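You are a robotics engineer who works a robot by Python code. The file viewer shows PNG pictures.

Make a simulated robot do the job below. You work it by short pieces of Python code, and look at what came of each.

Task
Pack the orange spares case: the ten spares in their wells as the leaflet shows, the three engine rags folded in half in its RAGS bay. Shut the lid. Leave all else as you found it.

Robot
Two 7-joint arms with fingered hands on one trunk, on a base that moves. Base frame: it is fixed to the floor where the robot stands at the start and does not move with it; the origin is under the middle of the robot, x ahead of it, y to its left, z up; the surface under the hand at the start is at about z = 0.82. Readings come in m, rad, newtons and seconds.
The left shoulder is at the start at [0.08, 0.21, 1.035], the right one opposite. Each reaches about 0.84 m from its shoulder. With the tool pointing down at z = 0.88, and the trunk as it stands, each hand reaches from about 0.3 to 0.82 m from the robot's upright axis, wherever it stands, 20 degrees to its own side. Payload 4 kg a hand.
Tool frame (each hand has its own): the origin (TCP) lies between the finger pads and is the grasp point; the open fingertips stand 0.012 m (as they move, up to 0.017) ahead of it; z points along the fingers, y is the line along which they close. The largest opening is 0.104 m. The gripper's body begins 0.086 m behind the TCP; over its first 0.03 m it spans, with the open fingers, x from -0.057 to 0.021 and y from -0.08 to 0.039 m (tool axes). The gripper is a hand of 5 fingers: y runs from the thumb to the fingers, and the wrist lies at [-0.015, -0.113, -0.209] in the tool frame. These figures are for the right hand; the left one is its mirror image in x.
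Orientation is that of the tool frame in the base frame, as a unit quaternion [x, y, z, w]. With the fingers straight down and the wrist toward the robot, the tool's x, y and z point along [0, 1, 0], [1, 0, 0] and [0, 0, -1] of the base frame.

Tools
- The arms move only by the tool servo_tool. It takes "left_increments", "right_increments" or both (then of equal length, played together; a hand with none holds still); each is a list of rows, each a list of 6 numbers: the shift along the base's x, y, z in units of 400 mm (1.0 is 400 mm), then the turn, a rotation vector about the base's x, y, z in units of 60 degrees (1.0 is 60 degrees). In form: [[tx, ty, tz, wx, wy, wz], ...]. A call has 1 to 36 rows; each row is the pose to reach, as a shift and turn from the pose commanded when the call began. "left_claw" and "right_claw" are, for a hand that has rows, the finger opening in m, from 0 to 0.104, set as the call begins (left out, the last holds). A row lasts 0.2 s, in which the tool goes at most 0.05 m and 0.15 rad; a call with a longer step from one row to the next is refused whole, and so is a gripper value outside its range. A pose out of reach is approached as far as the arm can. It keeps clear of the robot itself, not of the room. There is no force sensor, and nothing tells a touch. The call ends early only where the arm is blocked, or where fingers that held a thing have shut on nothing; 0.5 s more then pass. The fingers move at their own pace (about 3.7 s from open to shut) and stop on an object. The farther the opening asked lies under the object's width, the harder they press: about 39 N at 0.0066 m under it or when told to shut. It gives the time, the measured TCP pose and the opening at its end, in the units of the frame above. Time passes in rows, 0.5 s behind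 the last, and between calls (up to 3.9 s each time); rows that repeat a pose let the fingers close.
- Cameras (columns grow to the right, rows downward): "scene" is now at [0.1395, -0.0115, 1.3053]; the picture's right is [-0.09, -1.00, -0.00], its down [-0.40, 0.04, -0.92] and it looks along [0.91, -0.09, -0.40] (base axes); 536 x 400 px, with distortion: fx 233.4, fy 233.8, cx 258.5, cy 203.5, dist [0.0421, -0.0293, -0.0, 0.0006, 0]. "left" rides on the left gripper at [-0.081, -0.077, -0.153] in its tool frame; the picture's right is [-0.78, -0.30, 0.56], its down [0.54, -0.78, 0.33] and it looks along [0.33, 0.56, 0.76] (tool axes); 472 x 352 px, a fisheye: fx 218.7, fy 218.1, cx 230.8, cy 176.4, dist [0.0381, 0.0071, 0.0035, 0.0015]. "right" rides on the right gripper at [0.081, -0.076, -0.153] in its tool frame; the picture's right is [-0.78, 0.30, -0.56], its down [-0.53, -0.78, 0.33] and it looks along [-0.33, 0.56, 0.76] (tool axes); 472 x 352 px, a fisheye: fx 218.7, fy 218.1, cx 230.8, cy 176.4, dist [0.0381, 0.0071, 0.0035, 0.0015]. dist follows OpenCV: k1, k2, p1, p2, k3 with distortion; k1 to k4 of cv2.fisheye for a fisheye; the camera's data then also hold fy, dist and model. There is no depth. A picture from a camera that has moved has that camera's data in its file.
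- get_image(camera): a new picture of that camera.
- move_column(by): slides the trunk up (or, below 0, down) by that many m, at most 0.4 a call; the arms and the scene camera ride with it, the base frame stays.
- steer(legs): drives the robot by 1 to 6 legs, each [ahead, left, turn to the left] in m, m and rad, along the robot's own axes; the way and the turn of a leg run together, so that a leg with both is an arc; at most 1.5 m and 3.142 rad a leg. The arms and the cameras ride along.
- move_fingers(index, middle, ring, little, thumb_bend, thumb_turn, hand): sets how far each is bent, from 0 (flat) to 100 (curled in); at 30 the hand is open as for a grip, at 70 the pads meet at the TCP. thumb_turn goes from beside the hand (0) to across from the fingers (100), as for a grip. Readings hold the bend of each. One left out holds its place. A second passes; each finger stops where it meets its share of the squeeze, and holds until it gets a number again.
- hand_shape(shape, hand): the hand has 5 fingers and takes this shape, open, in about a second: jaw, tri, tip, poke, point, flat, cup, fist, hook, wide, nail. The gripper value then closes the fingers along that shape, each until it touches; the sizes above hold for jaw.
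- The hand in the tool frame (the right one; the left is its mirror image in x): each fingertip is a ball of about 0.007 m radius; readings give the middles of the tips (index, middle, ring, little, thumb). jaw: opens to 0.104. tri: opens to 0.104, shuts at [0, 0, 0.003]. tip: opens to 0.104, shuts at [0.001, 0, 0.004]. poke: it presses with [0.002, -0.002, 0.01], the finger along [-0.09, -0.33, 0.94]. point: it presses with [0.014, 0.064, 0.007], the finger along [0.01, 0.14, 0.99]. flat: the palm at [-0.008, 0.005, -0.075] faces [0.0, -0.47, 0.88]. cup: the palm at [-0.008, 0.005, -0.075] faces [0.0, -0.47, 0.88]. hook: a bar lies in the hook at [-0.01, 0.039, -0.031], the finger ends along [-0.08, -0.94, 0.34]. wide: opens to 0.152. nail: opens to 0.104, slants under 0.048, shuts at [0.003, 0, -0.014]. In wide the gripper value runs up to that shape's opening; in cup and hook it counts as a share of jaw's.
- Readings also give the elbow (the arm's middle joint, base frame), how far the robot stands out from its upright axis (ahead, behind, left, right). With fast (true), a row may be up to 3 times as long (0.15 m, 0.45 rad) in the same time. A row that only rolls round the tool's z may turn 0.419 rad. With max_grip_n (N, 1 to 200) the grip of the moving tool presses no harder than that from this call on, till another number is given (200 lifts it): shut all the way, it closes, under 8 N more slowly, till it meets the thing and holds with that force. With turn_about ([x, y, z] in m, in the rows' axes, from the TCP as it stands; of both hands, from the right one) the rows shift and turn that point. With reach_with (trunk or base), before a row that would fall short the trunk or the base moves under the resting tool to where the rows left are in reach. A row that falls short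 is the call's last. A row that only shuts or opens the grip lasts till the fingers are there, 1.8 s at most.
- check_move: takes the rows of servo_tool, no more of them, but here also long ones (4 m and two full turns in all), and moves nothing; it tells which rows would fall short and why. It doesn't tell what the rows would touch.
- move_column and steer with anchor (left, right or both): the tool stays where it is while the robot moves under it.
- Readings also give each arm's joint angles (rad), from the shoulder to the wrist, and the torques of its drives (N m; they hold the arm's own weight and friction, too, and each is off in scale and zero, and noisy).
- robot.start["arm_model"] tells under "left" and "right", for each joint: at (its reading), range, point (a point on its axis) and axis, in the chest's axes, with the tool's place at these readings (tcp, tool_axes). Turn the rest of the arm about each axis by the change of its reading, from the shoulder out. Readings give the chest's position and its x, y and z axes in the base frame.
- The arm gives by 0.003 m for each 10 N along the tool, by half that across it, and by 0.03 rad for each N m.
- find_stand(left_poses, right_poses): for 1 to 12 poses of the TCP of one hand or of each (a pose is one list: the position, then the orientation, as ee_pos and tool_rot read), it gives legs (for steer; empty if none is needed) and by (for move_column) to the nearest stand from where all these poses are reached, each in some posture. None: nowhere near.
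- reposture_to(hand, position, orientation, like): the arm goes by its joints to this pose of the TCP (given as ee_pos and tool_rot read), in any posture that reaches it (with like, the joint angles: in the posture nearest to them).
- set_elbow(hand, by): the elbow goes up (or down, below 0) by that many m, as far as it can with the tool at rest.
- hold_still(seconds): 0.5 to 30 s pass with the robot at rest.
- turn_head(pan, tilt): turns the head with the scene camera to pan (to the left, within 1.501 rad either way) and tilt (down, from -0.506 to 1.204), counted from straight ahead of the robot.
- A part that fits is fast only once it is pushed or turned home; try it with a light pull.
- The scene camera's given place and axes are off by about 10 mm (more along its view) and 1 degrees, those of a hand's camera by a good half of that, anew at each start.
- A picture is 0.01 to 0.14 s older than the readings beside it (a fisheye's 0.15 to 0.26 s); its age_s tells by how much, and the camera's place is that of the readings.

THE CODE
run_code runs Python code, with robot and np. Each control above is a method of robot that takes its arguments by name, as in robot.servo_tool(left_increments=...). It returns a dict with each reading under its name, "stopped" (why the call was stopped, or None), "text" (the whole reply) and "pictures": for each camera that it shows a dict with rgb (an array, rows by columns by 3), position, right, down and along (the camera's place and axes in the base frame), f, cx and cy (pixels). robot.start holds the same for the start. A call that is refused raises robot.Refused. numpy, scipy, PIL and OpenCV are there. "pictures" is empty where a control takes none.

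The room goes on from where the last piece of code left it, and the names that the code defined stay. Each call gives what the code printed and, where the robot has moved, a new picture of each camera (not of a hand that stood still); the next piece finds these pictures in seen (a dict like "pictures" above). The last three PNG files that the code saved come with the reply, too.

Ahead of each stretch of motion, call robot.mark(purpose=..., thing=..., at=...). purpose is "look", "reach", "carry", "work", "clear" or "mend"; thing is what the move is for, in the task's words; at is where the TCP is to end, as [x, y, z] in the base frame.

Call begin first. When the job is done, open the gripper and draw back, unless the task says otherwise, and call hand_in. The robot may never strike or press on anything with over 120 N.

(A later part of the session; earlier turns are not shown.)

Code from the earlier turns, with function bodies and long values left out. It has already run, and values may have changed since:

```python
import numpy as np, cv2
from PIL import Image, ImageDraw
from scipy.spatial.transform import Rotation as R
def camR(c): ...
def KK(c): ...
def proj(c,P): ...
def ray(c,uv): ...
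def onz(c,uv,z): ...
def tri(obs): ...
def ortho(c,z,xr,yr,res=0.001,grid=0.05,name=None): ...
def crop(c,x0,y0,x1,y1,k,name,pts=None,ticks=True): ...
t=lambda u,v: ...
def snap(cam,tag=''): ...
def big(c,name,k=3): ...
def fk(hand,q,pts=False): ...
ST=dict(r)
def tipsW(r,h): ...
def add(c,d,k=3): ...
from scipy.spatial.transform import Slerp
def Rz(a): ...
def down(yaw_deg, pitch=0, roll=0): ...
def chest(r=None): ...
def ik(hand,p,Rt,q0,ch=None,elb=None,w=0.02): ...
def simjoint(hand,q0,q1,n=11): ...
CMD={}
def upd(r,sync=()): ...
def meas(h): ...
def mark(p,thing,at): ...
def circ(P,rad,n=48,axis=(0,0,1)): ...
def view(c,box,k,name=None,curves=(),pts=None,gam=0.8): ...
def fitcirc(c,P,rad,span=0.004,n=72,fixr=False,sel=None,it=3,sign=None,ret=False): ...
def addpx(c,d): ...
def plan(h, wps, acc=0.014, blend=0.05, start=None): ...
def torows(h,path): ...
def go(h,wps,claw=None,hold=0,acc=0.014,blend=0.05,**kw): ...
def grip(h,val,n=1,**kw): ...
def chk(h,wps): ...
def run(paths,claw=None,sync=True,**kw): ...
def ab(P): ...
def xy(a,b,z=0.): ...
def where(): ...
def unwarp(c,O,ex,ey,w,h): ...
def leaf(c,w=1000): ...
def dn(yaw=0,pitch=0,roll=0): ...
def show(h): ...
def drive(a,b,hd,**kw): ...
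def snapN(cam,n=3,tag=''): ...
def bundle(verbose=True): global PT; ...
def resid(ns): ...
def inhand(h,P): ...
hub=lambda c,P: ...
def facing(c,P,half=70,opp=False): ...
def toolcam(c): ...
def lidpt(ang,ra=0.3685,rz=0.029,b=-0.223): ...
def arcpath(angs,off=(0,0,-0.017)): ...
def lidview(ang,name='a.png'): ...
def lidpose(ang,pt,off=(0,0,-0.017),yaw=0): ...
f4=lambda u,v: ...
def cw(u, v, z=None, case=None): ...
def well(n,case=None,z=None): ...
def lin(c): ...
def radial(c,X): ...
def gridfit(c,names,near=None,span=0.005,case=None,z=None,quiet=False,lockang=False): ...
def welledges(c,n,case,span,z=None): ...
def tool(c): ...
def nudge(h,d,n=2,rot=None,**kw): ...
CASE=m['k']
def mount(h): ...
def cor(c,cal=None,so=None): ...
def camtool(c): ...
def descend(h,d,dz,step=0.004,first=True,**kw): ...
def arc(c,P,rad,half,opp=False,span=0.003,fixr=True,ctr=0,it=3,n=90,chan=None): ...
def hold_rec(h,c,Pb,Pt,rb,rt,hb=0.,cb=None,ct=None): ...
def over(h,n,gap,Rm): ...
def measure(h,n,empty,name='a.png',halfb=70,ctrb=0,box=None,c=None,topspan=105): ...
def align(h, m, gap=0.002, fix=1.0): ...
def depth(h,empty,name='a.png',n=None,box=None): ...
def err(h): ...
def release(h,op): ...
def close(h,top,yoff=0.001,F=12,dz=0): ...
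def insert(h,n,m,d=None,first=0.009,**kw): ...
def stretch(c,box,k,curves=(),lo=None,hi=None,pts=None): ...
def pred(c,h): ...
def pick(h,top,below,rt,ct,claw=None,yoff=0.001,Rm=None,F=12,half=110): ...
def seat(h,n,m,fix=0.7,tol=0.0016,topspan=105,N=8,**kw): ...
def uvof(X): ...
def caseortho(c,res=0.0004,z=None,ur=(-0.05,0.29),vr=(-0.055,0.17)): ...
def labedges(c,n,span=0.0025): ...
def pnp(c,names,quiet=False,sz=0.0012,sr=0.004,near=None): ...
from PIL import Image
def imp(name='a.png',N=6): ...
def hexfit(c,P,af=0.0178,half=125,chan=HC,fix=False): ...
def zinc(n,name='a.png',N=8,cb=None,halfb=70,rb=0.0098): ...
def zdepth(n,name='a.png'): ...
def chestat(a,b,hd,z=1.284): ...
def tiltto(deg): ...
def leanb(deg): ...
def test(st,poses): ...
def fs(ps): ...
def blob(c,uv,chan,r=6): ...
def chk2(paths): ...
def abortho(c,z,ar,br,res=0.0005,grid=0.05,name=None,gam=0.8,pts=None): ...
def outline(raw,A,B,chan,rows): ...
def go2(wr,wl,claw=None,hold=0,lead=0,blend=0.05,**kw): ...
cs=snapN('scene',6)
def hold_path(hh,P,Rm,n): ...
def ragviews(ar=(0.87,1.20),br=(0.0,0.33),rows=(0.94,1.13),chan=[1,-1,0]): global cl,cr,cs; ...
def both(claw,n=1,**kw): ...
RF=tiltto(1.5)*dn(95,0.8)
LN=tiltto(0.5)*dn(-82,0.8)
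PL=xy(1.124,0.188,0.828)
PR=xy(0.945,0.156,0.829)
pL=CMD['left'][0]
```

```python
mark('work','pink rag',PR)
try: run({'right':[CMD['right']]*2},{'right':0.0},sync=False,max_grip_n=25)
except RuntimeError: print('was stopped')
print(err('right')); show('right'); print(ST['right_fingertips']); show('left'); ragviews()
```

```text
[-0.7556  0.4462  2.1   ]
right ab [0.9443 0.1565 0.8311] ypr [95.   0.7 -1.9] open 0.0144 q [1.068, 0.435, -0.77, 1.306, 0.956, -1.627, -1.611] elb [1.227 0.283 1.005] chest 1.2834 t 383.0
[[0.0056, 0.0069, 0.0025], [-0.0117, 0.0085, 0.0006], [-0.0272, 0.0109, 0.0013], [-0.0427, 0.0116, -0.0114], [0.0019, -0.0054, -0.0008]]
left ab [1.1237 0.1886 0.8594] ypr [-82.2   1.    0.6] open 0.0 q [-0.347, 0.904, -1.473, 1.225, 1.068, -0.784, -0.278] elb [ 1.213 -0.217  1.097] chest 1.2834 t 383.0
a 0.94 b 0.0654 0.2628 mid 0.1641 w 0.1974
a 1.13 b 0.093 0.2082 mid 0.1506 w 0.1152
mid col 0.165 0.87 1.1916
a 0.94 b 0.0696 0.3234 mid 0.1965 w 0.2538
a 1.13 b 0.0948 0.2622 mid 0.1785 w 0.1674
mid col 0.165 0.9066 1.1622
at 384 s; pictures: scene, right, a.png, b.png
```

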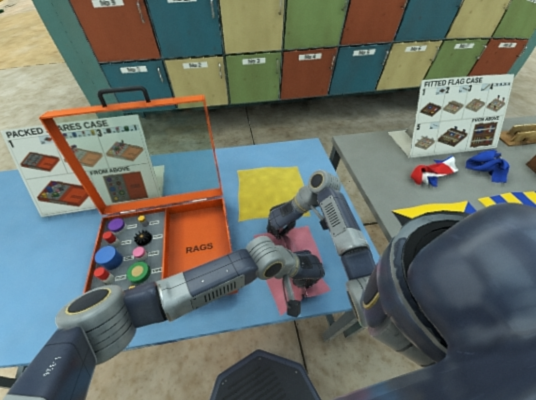

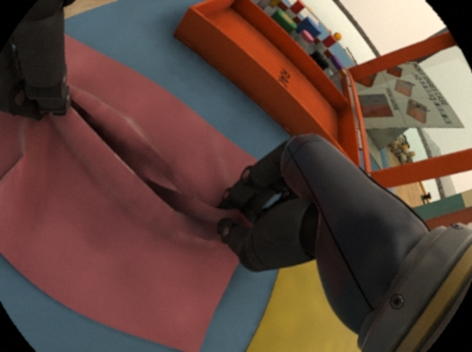

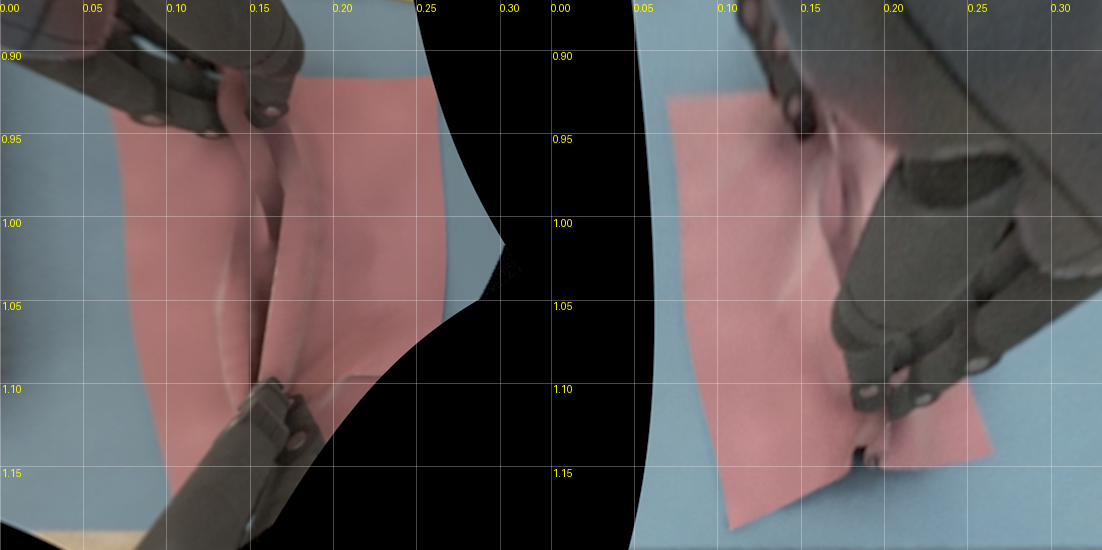

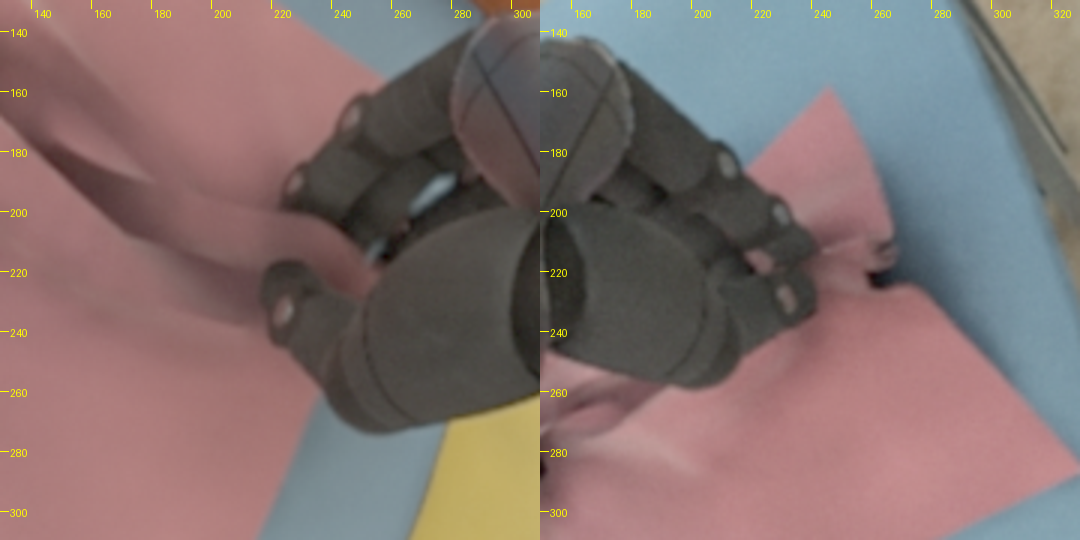

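```python
RFb=tiltto(3)*dn(92,1); LNb=tiltto(3)*dn(-85,3)
uR,uL=0.028,0.208
pR,pL=CMD['right'][0],CMD['left'][0]
def pair(wps,blend=0.04,hold=0,start=None):
    # wps: (right pos, left pos, right rot, left rot, step): both hands on one timing
    a=plan('right',[(w[0],w[2],w[4]) for w in wps],blend=blend)
    Ps=np.array([CMD['right'][0]]+[w[0] for w in wps]); D=np.array([CMD['left'][0]-CMD['right'][0]]+[w[1]-w[0] for w in wps])
    S=np.r_[0,np.cumsum(np.maximum(np.linalg.norm(np.diff(Ps,axis=0),axis=1),1e-5))]; g=np.linspace(0,S[-1],600); G=np.array([np.interp(g,S,Ps[:,k]) for k in range(3)]).T
    Rl=[CMD['left'][1]]
    for w in wps: Rl.append(w[3] if w[3] is not None else Rl[-1])
    sl=Slerp(S,R.concatenate(Rl)); b=[]; i0=0
    for k_,(p,_) in enumerate(a):
        i0=i0+int(np.argmin(np.linalg.norm(G[i0:i0+250]-p,axis=1))); s=g[i0] if k_<len(a)-1 else S[-1]
        b.append((p+np.array([np.interp(s,S,D[:,k]) for k in range(3)]),sl(min(s,S[-1]))))
    return {'right':a+[a[-1]]*hold,'left':b+[b[-1]]*hold}
dl=pL-pR; dl[2]=0; dl*=0.18/np.linalg.norm(dl)
wps=[(pR+[0,0,0.04],pR+[0,0,0.04]+dl,None,None,0.012),(pR+[0,0,0.115],pR+[0,0,0.115]+dl,None,None,0.02),(cw(uR,0.44,0.965),cw(uL,0.44,0.965),RFb,LNb,0.025)]
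pp=pair(wps,hold=2); chk2(pp); print(len(pp['right']))
mark('carry','pink rag',cw(uR,0.22,0.845))
try: run(pp,sync=False)
except RuntimeError: print('was stopped')
show('right'); show('left')
cr=snapN('right',2); cl=snapN('left',2); cs=snapN('scene',2); view(cs,(190,170,340,320),6,'s.png')
```

```text
every row is in reach
16
right ab [0.8465 0.0656 0.9645] ypr [92.2  1.1 -3. ] open 0.0 q [0.682, 0.836, -0.668, 1.189, 1.122, -1.599, -1.21] elb [1.107 0.279 1.07 ] chest 1.2829 t 387.4
left ab [1.0246 0.0769 0.9653] ypr [-84.9   3.2   2.9] open 0.0 q [-0.042, 1.084, -1.339, 1.302, 1.41, -1.035, -0.675] elb [ 1.203 -0.295  1.138] chest 1.2829 t 387.4
at 388 s; pictures: scene, right, left, s.png
```

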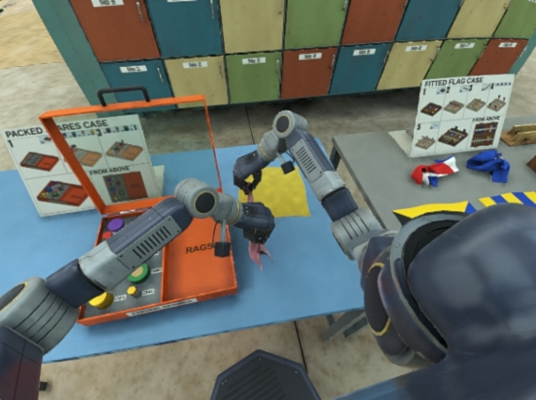

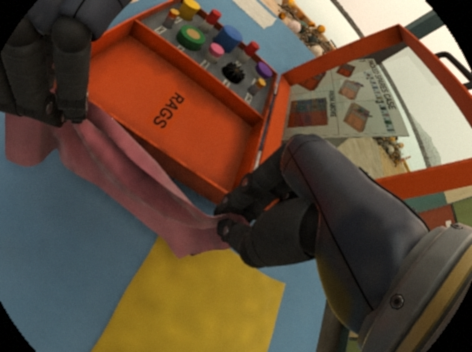

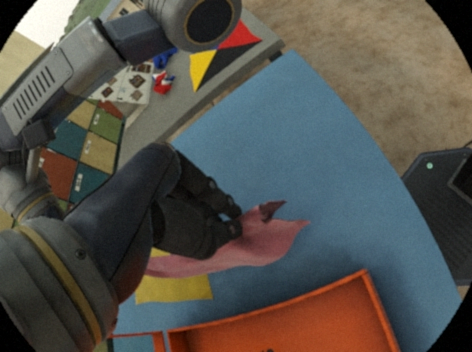

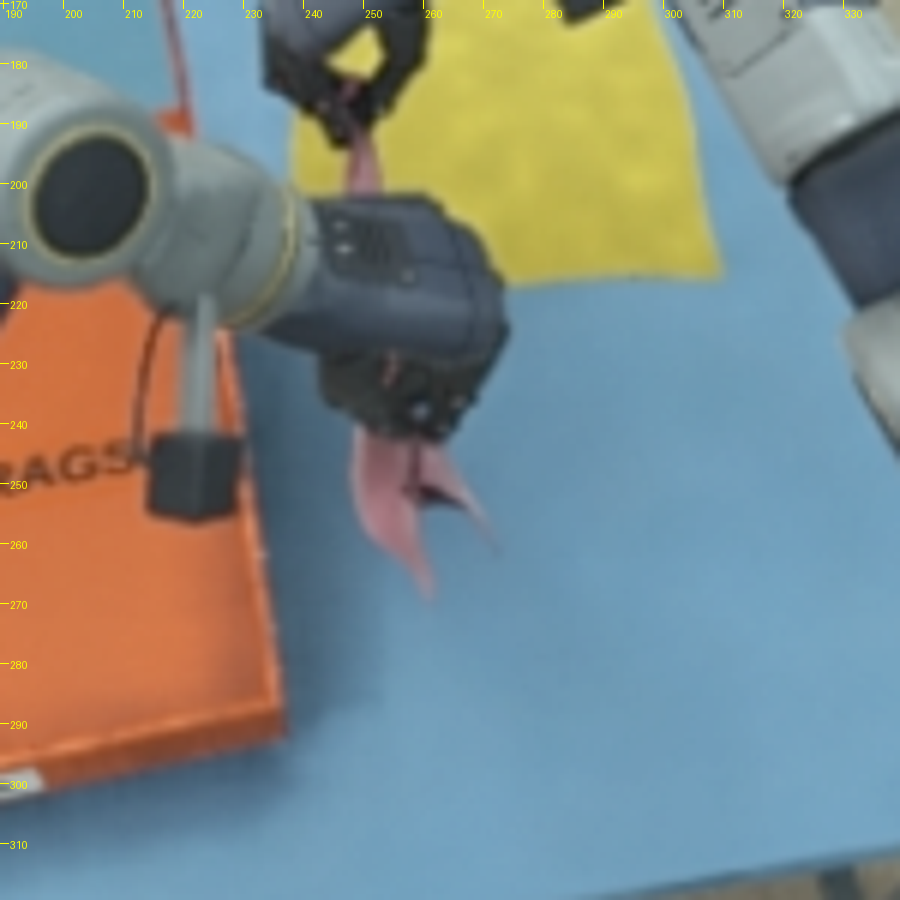

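```python
def uvz(P): P=np.atleast_2d(P); return np.c_[uvof(P),P[:,2]].round(3)
cr=snapN('right',4); cl=snapN('left',4); cs=snapN('scene',4)
for a_,b_ in (((261,269.5),(310,221)),((271.5,261),(285,202))):
    P,res=tri([(cor(cs),np.array(a_)),(cor(cl),np.array(b_))]); print(uvz(P),res)
view(cr,(0,70,270,290),4,'a.png',gam=0.5); view(cl,(120,170,340,310),5,'b.png',gam=0.6)
print(uvz(CMD['right'][0]),uvz(CMD['left'][0]))
```

```text
[[0.255 0.433 0.868]] [array([-0. ,  0.1]), array([-0.3, -0.1])]
[[0.238 0.468 0.874]] [array([ 0. , -0.1]), array([0.2, 0. ])]
[[0.028 0.44  0.965]] [[0.208 0.44  0.965]]
at 388 s; pictures: a.png, b.png
```

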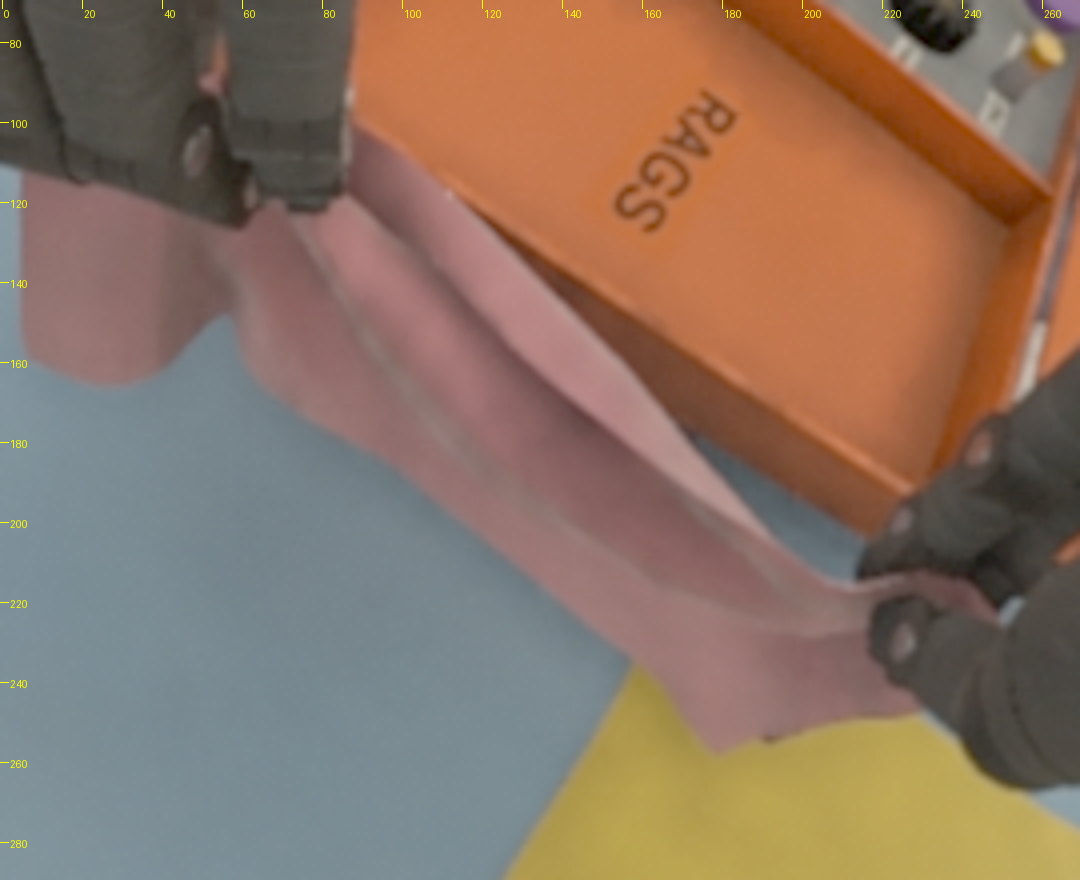

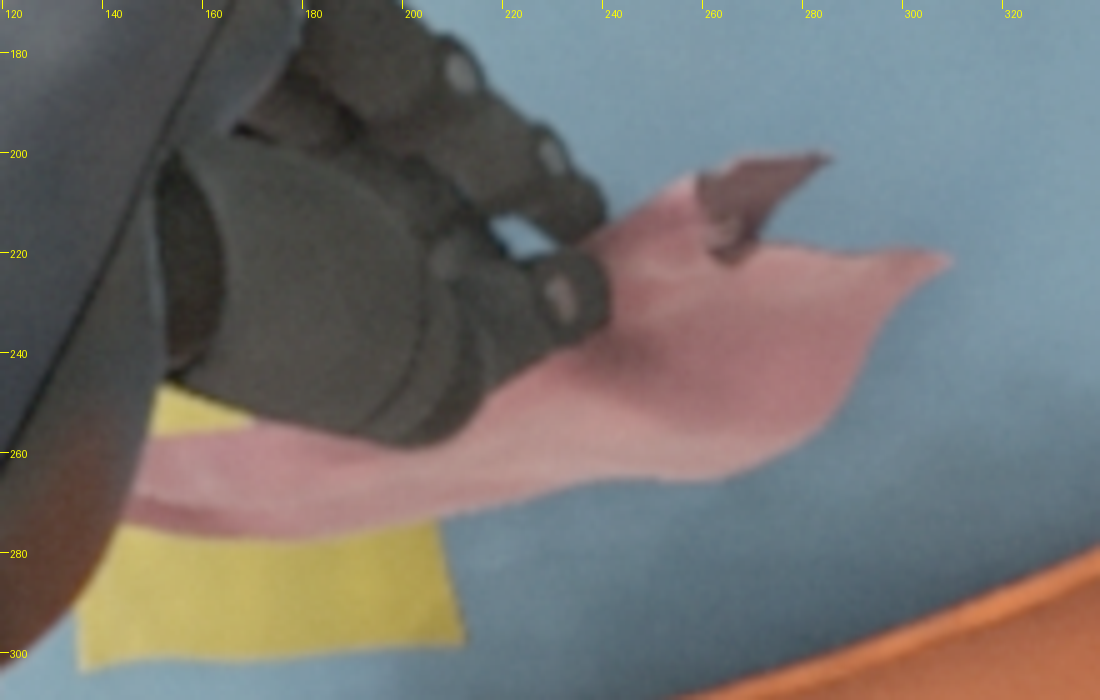

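```python
def line(v,z,step,uR_=None,uL_=None): return (cw(uR if uR_ is None else uR_,v,z),cw(uL if uL_ is None else uL_,v,z),RFb,LNb,step)
wps=[line(0.37,0.942,0.022),line(0.29,0.925,0.018),line(0.262,0.895,0.012),line(0.228,0.845,0.01)]
pp=pair(wps,blend=0.02,hold=1); chk2(pp); print(len(pp['right']))
mark('carry','pink rag',cw(uR,0.228,0.845))
try: run(pp,sync=False)
except RuntimeError: print('was stopped')
show('right'); show('left'); print(err('right'),err('left'))
def bayviews(z=0.826):
    global cr,cl,cs
    cr=snapN('right',3); cl=snapN('left',3); cs=snapN('scene',3); ims=[]
    for c in (cr,cl,cs):
        U,V=np.meshgrid(np.arange(-0.07,0.31,0.0007),np.arange(0.13,0.39,0.0007),indexing='ij'); c_,s_=np.cos(CASE[2]),np.sin(CASE[2])
        P=np.stack([CASE[0]+c_*U-s_*V,CASE[1]+s_*U+c_*V,np.full(U.shape,z)],-1).reshape(-1,3); uv=proj(cor(c),P).astype(np.float32)
        raw=cv2.remap(np.asarray(c['rgb']),uv[:,0].reshape(U.shape),uv[:,1].reshape(U.shape),cv2.INTER_CUBIC); im=Image.fromarray((255*(raw/255.)**0.7).astype('uint8')); dr=ImageDraw.Draw(im,'RGBA')
        for u in np.arange(-0.05,0.31,0.05): r=(u+0.07)/0.0007; dr.line([(0,r),(im.width,r)],fill=(255,255,255,60)); dr.text((2,r),f'{u:.2f}',fill=(0,255,255,255))
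        for v in np.arange(0.15,0.39,0.05): r=(v-0.13)/0.0007; dr.line([(r,0),(r,im.height)],fill=(255,255,255,60)); dr.text((r,2),f'{v:.2f}',fill=(0,255,255,255))
        ims.append(im)
    W=Image.new('RGB',(ims[0].width*3,ims[0].height))
    for i,im in enumerate(ims): W.paste(im,(i*im.width,0))
    W.save('a.png')
bayviews(); view(cs,(140,170,290,320),6,'s.png')
```

```text
every row is in reach
20
right ab [ 0.8598 -0.1468  0.8436] ypr [92.2  0.9 -3.3] open 0.0 q [0.11, 0.86, -0.668, 0.677, 1.077, -1.056, -1.18] elb [1.089 0.158 1.076] chest 1.2839 t 392.4
left ab [ 1.0382 -0.1358  0.8447] ypr [-84.9   3.2   2.9] open 0.0 q [0.525, 0.833, -1.456, 1.225, 1.51, -1.129, -1.344] elb [ 1.322 -0.379  1.08 ] chest 1.2839 t 392.4
[ 1.352  -0.6526 -1.4   ] [ 0.0504 -0.8343 -0.3   ]
at 392 s; pictures: scene, right, left, a.png, s.png
```

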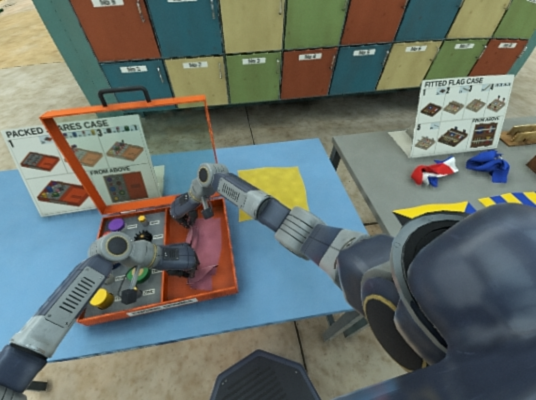

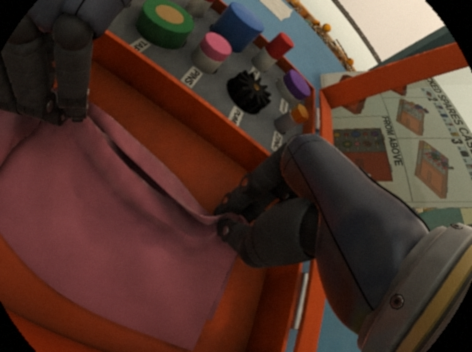

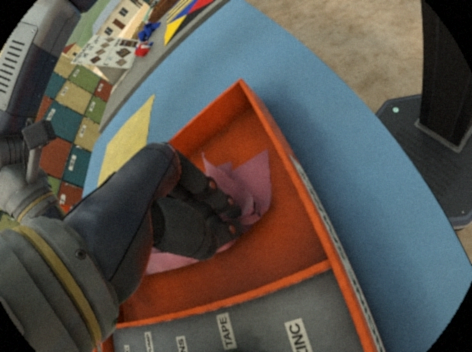

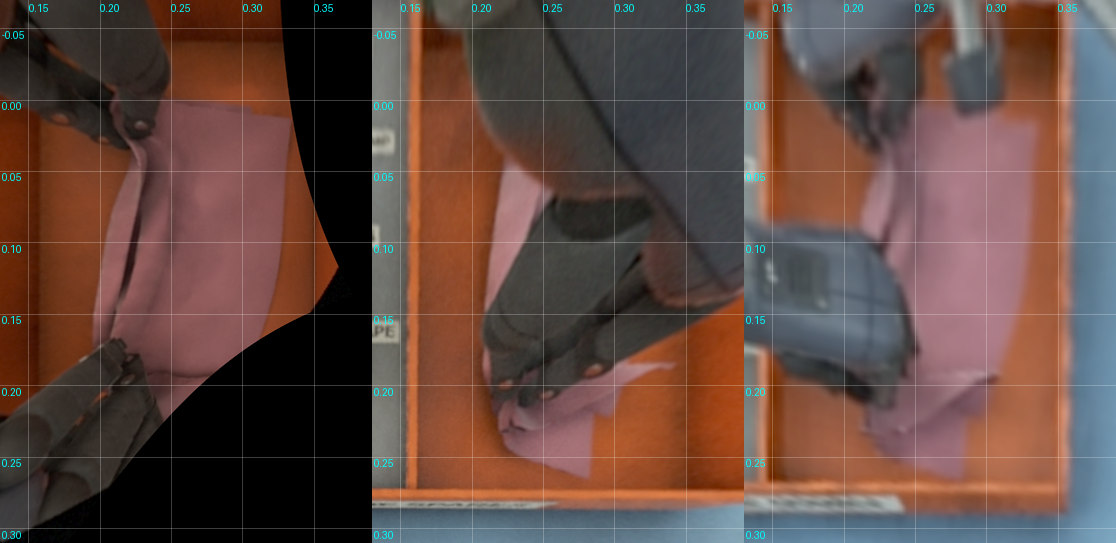

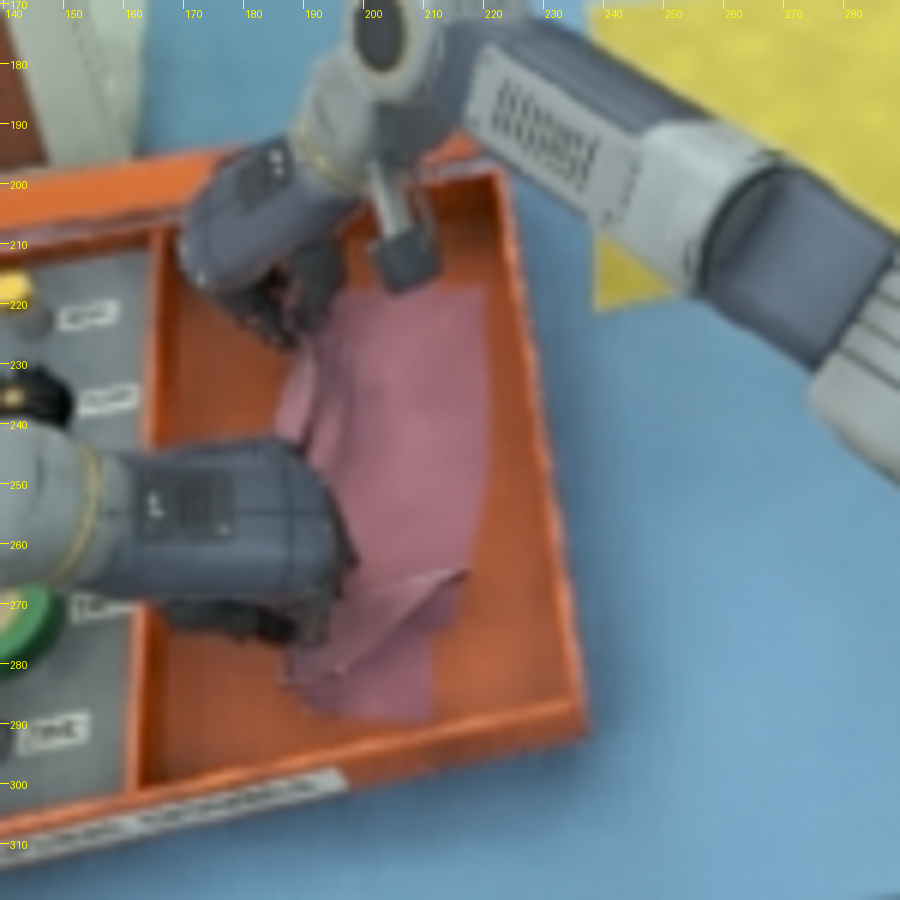

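```python
mark('clear','pink rag',cw(uR,0.21,0.95))
rows=[(0.225,0.845),(0.221,0.845),(0.217,0.847),(0.213,0.851),(0.209,0.857),(0.205,0.866),(0.202,0.88),(0.202,0.90),(0.205,0.925),(0.21,0.95),(0.215,0.965),(0.215,0.965)]
pp={'right':[(cw(uR,v,z),RFb) for v,z in rows],'left':[(cw(uL,v,z),LNb) for v,z in rows]}
chk2(pp)
try: run(pp,{'right':0.03,'left':0.03},sync=False)
except RuntimeError: print('was stopped')
show('right'); show('left'); bayviews(); view(cs,(140,170,290,320),6,'s.png'); view(cr,(0,80,280,352),3,'b.png',gam=0.5)
```

```text
every row is in reach
right ab [ 0.8601 -0.1599  0.9638] ypr [92.2  0.9 -3.2] open 0.0317 q [0.159, 0.986, -0.705, 0.925, 1.056, -1.276, -0.915] elb [1.064 0.165 1.105] chest 1.2832 t 395.7
left ab [ 1.0392 -0.1477  0.9654] ypr [-85.4   3.3   3. ] open 0.0307 q [0.574, 1.023, -1.356, 1.454, 1.592, -1.307, -1.119] elb [ 1.31  -0.411  1.123] chest 1.2832 t 395.7
at 396 s; pictures: scene, right, left, a.png, s.png, b.png
```

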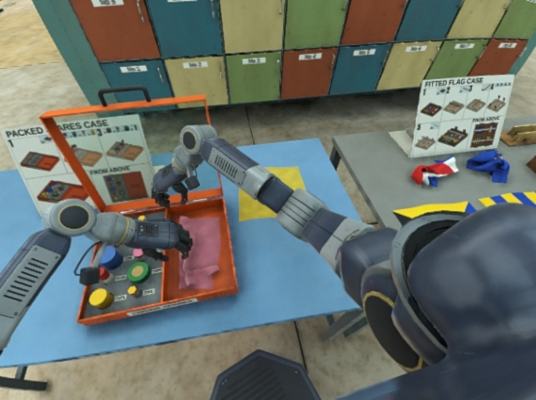

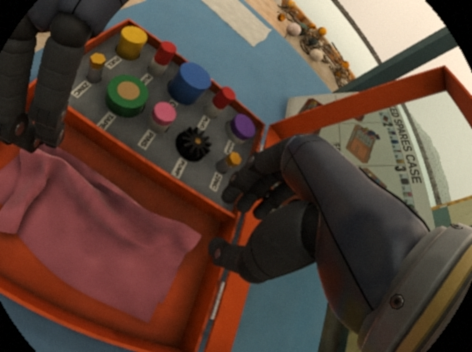

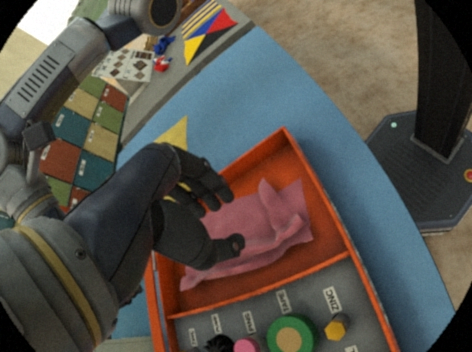

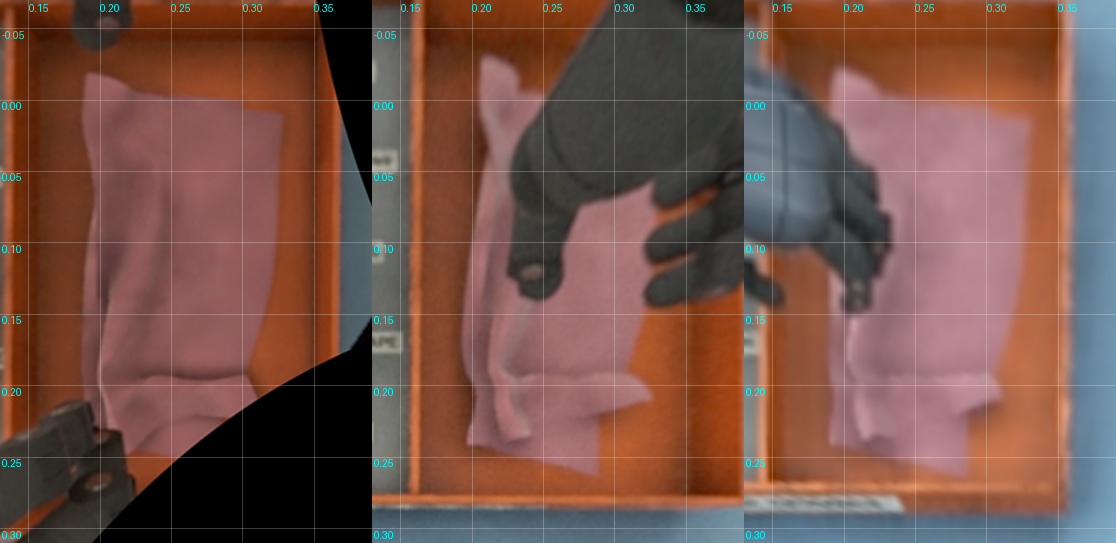

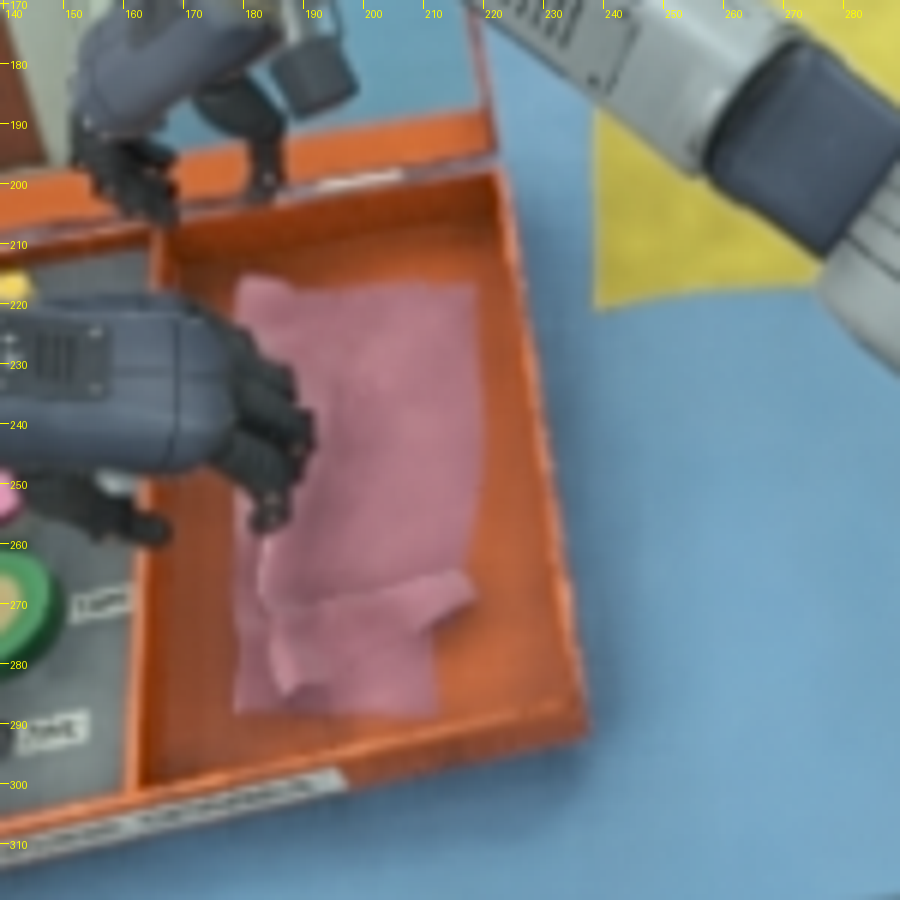

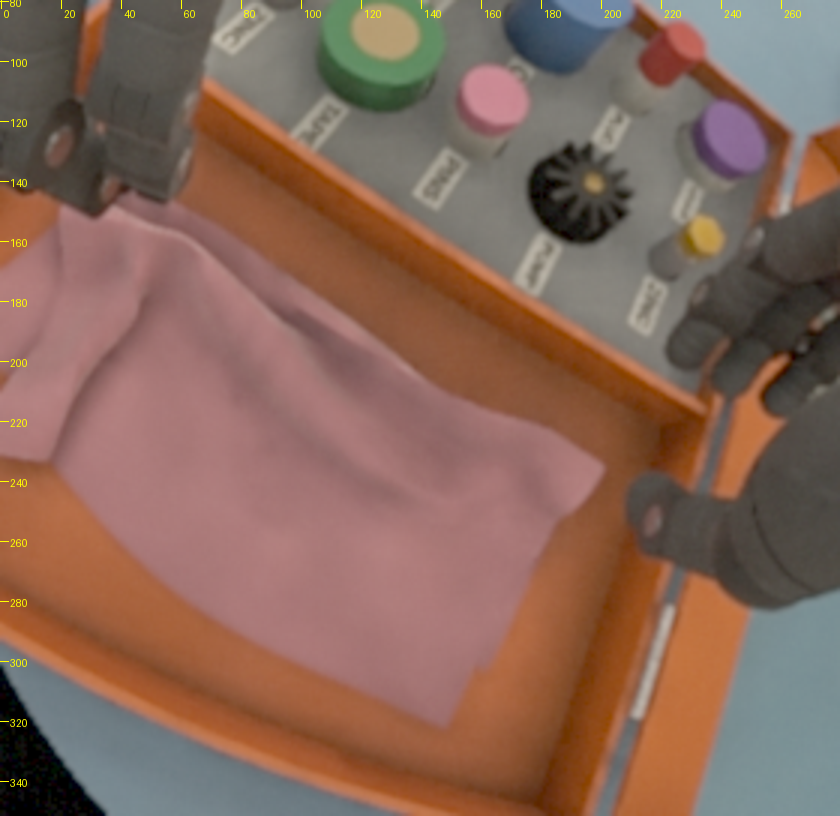

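```python
cr=snapN('right',8); cl=snapN('left',8); cs=snapN('scene',8)
view(cl,(225,160,325,265),9,'a.png',gam=0.6); view(cs,(170,245,230,300),14,'s.png',gam=1.0); view(cr,(0,130,90,250),8,'b.png',gam=0.6)
```

```text
at 396 s; pictures: a.png, s.png, b.png
```

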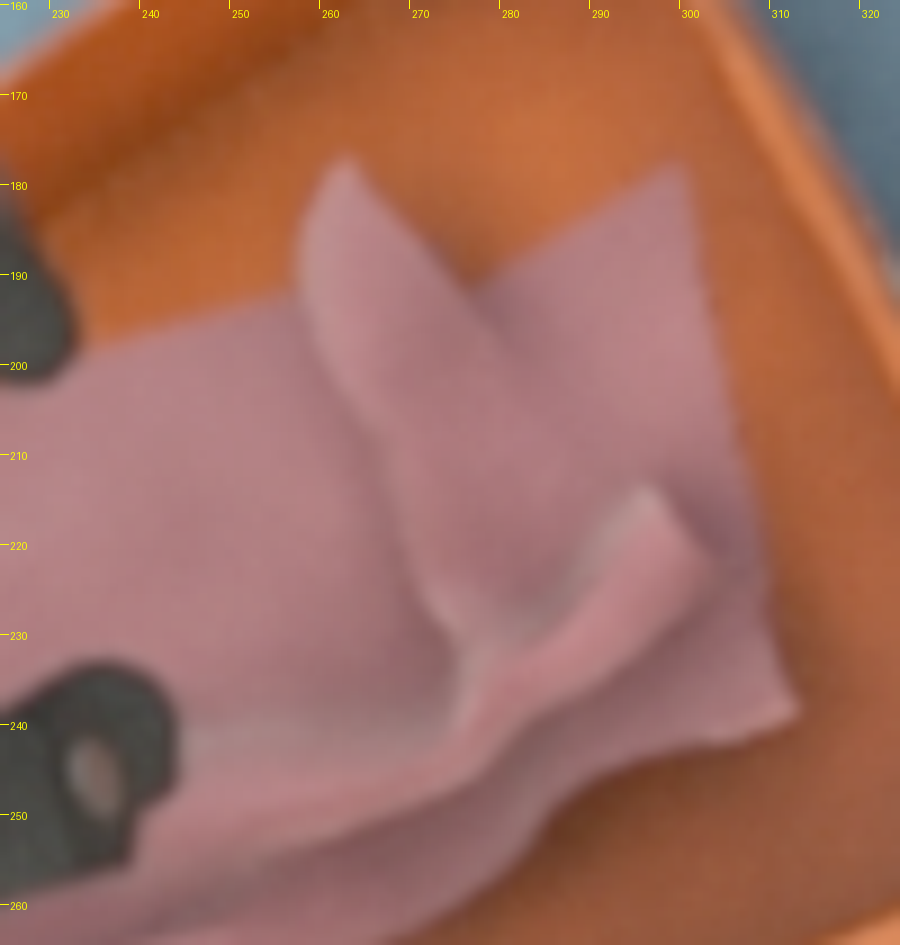

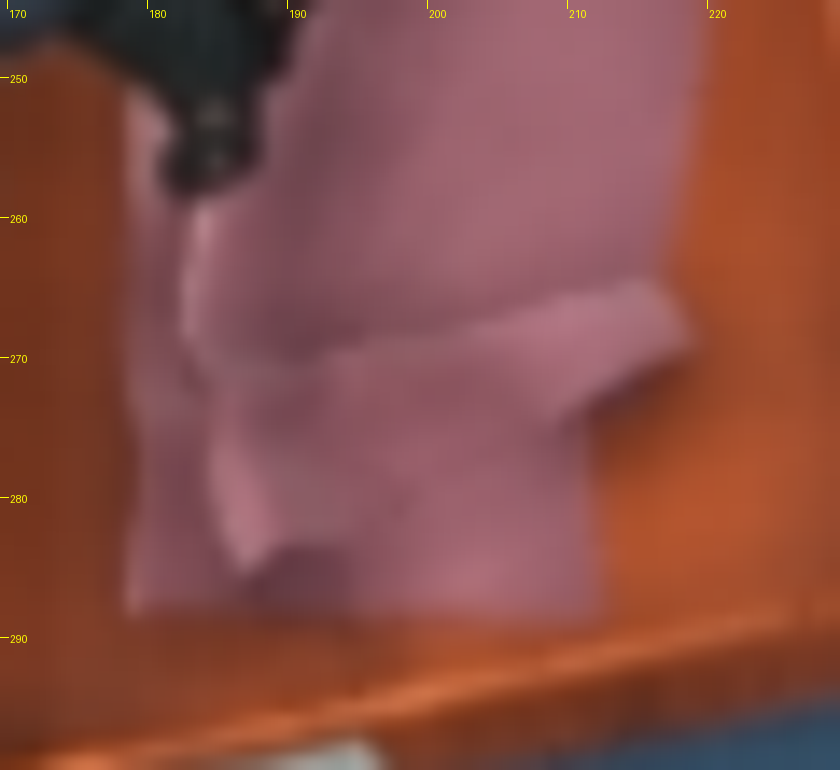

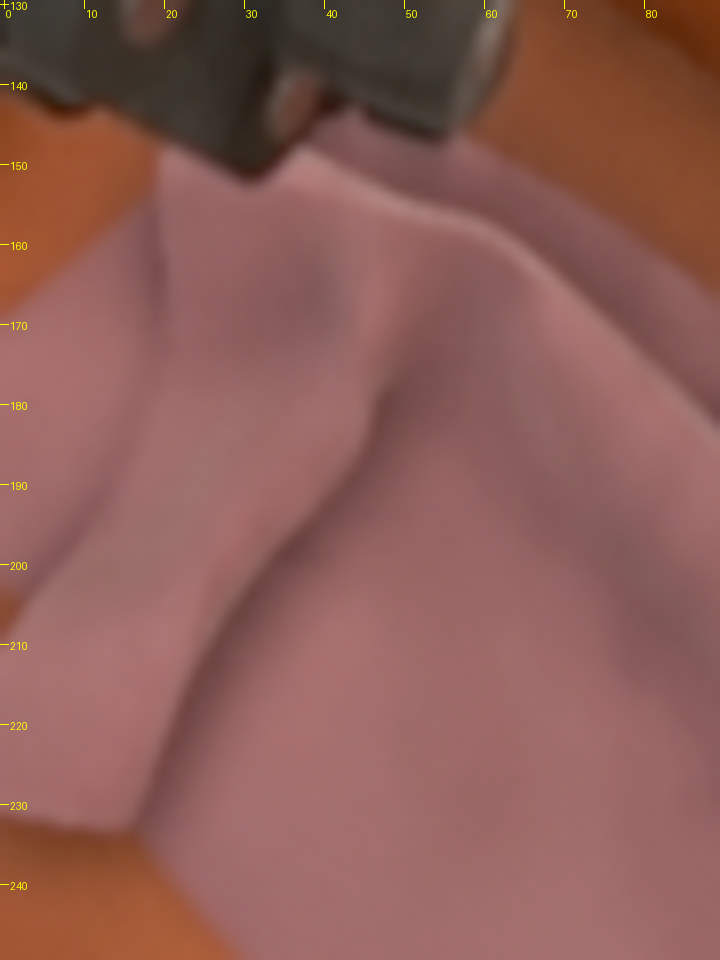

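```python
Rs=tiltto(12)*dn(-85,-7); tipI=np.array(ST['left_fingertips'][0]); print(tipI)
def at_tip(u,v,z): return cw(u,v,z)-Rs.apply(tipI)
tp=np.array(ST['left_fingertips']); print(uvz(at_tip(0.25,0.296,0.8325)+Rs.apply(tp)))
wps=[(at_tip(0.205,0.296,0.875),Rs,0.03),(at_tip(0.206,0.296,0.8325),None,0.01),(at_tip(0.249,0.294,0.8325),None,0.008),(at_tip(0.249,0.294,0.86),None,0.012),(cw(0.208,0.25,0.965),LNb,0.03)]
pl=plan('left',wps,blend=0.004); chk2({'left':pl}); print(len(pl))
mark('work','pink rag',at_tip(0.249,0.294,0.8325))
run({'left':pl+[pl[-1]]},sync=False); bayviews(); view(cs,(140,170,290,320),6,'s.png')
```

```text
[-0.0063  0.0222  0.0032]
[[0.25  0.296 0.832]
 [0.234 0.295 0.837]
 [0.218 0.295 0.843]
 [0.205 0.298 0.858]
 [0.246 0.251 0.839]]
every row is in reach
22
at 401 s; pictures: scene, left, a.png, s.png
```

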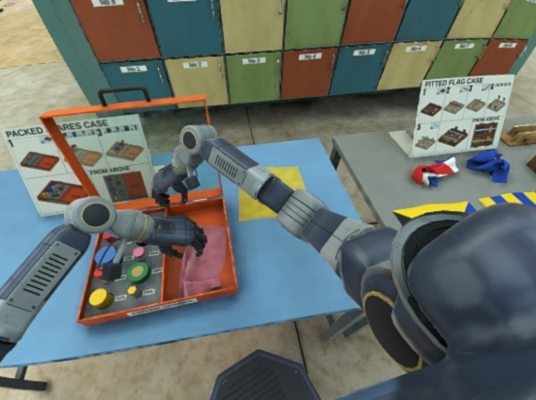

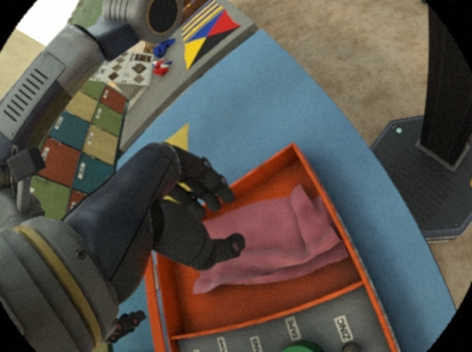

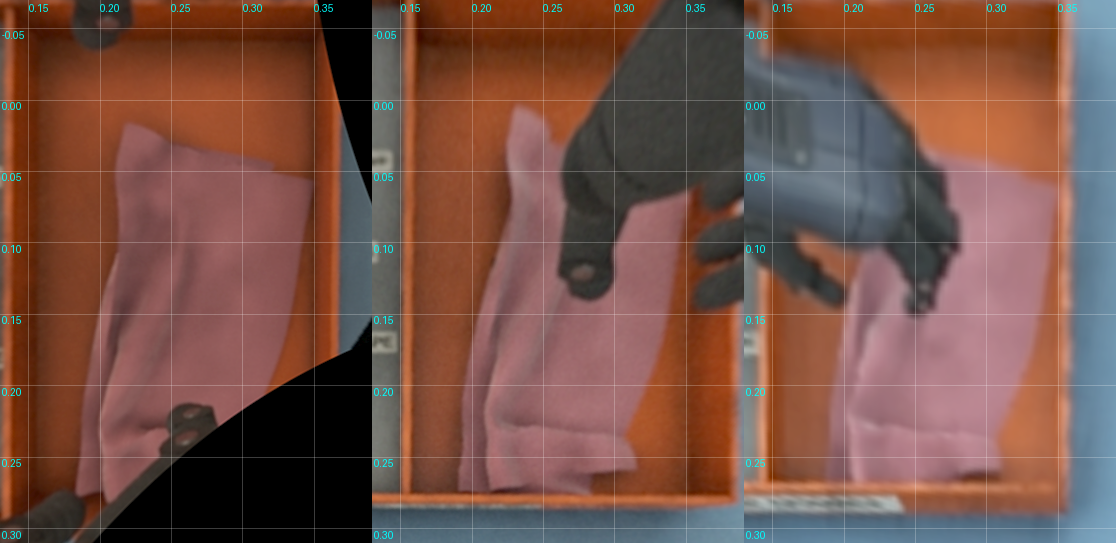

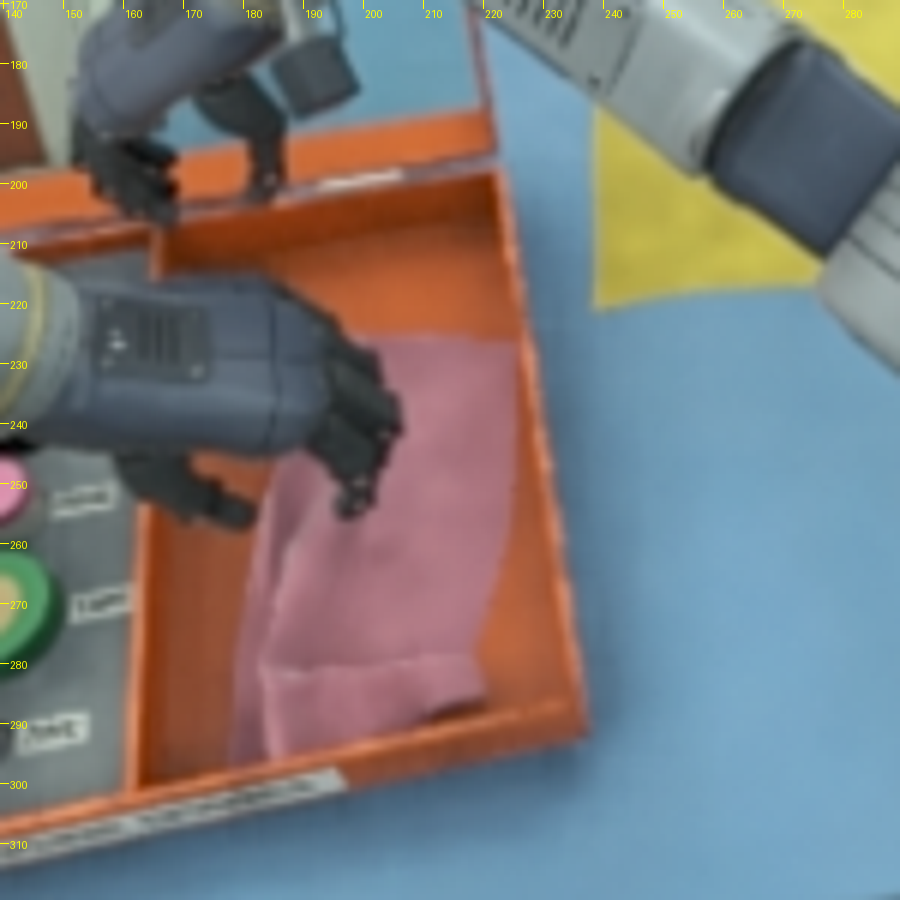

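```python
cl=snapN('left',8); cs=snapN('scene',8); cr=snapN('right',4)
view(cl,(265,165,365,285),8,'a.png',gam=0.6); view(cs,(170,255,235,305),14,'s.png',gam=1.0)
```

```text
at 401 s; pictures: a.png, s.png
```

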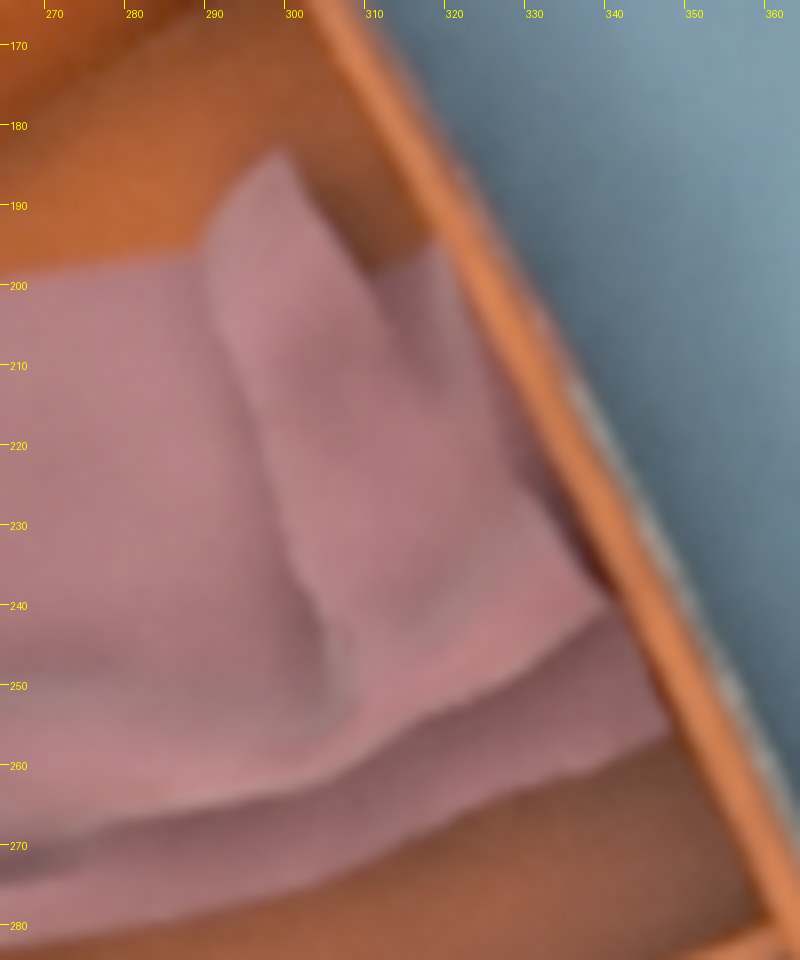

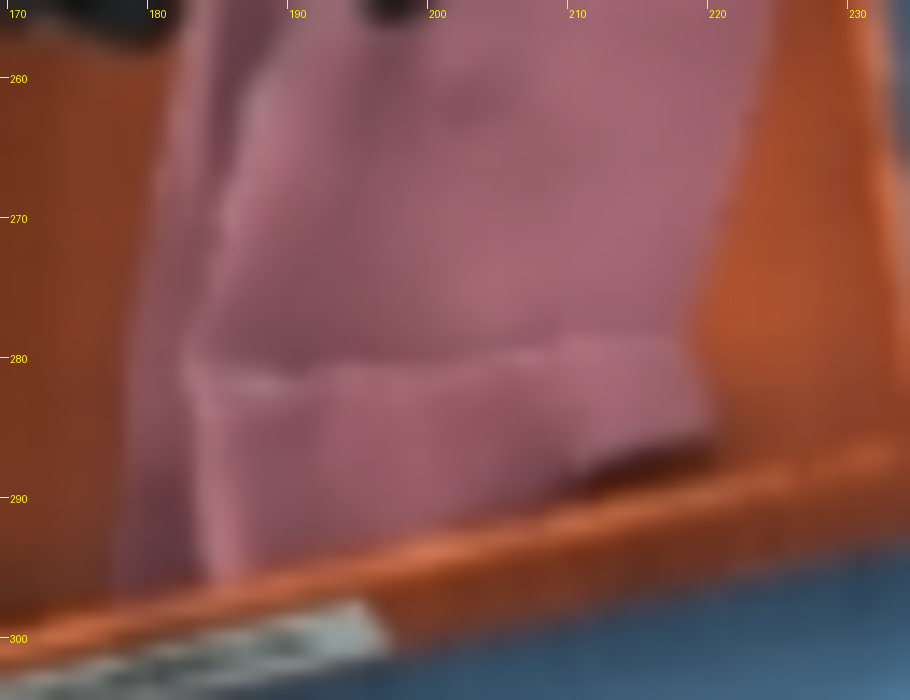

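```python
PA=cw(0.09,0.285,0.8355); PB=cw(0.043,0.266,0.8355); RFd=tiltto(1)*dn(92,0.8)
pp=go2([(PA+[0,0,0.04],RFd,0.03),(PA,None,0.01)],[(at_tip(0.252,0.297,0.875),Rs,0.03),(at_tip(0.252,0.297,0.833),None,0.01)],blend=0.01,hold=1)
pd=plan('right',[(PB,None,0.008)],start=(PA,RFd))
pp['right']+=pd+[pd[-1]]; pp['left']+=[pp['left'][-1]]*(len(pd)+1)
chk2(pp); print(len(pp['right']))
mark('work','pink rag',PB)
run(pp,sync=False); print(err('right'),err('left')); bayviews(); view(cs,(140,170,290,320),6,'s.png'); view(cl,(150,130,330,310),5,'b.png',gam=0.6)
```

```text
every row is in reach
19
right off by [ 0.0018 -0.0005  0.0031] 0.006409040274357698
[ 1.7502 -0.4926  3.1   ] [0.605  0.4564 1.3342]
at 405 s; pictures: scene, right, left, a.png, s.png, b.png
```

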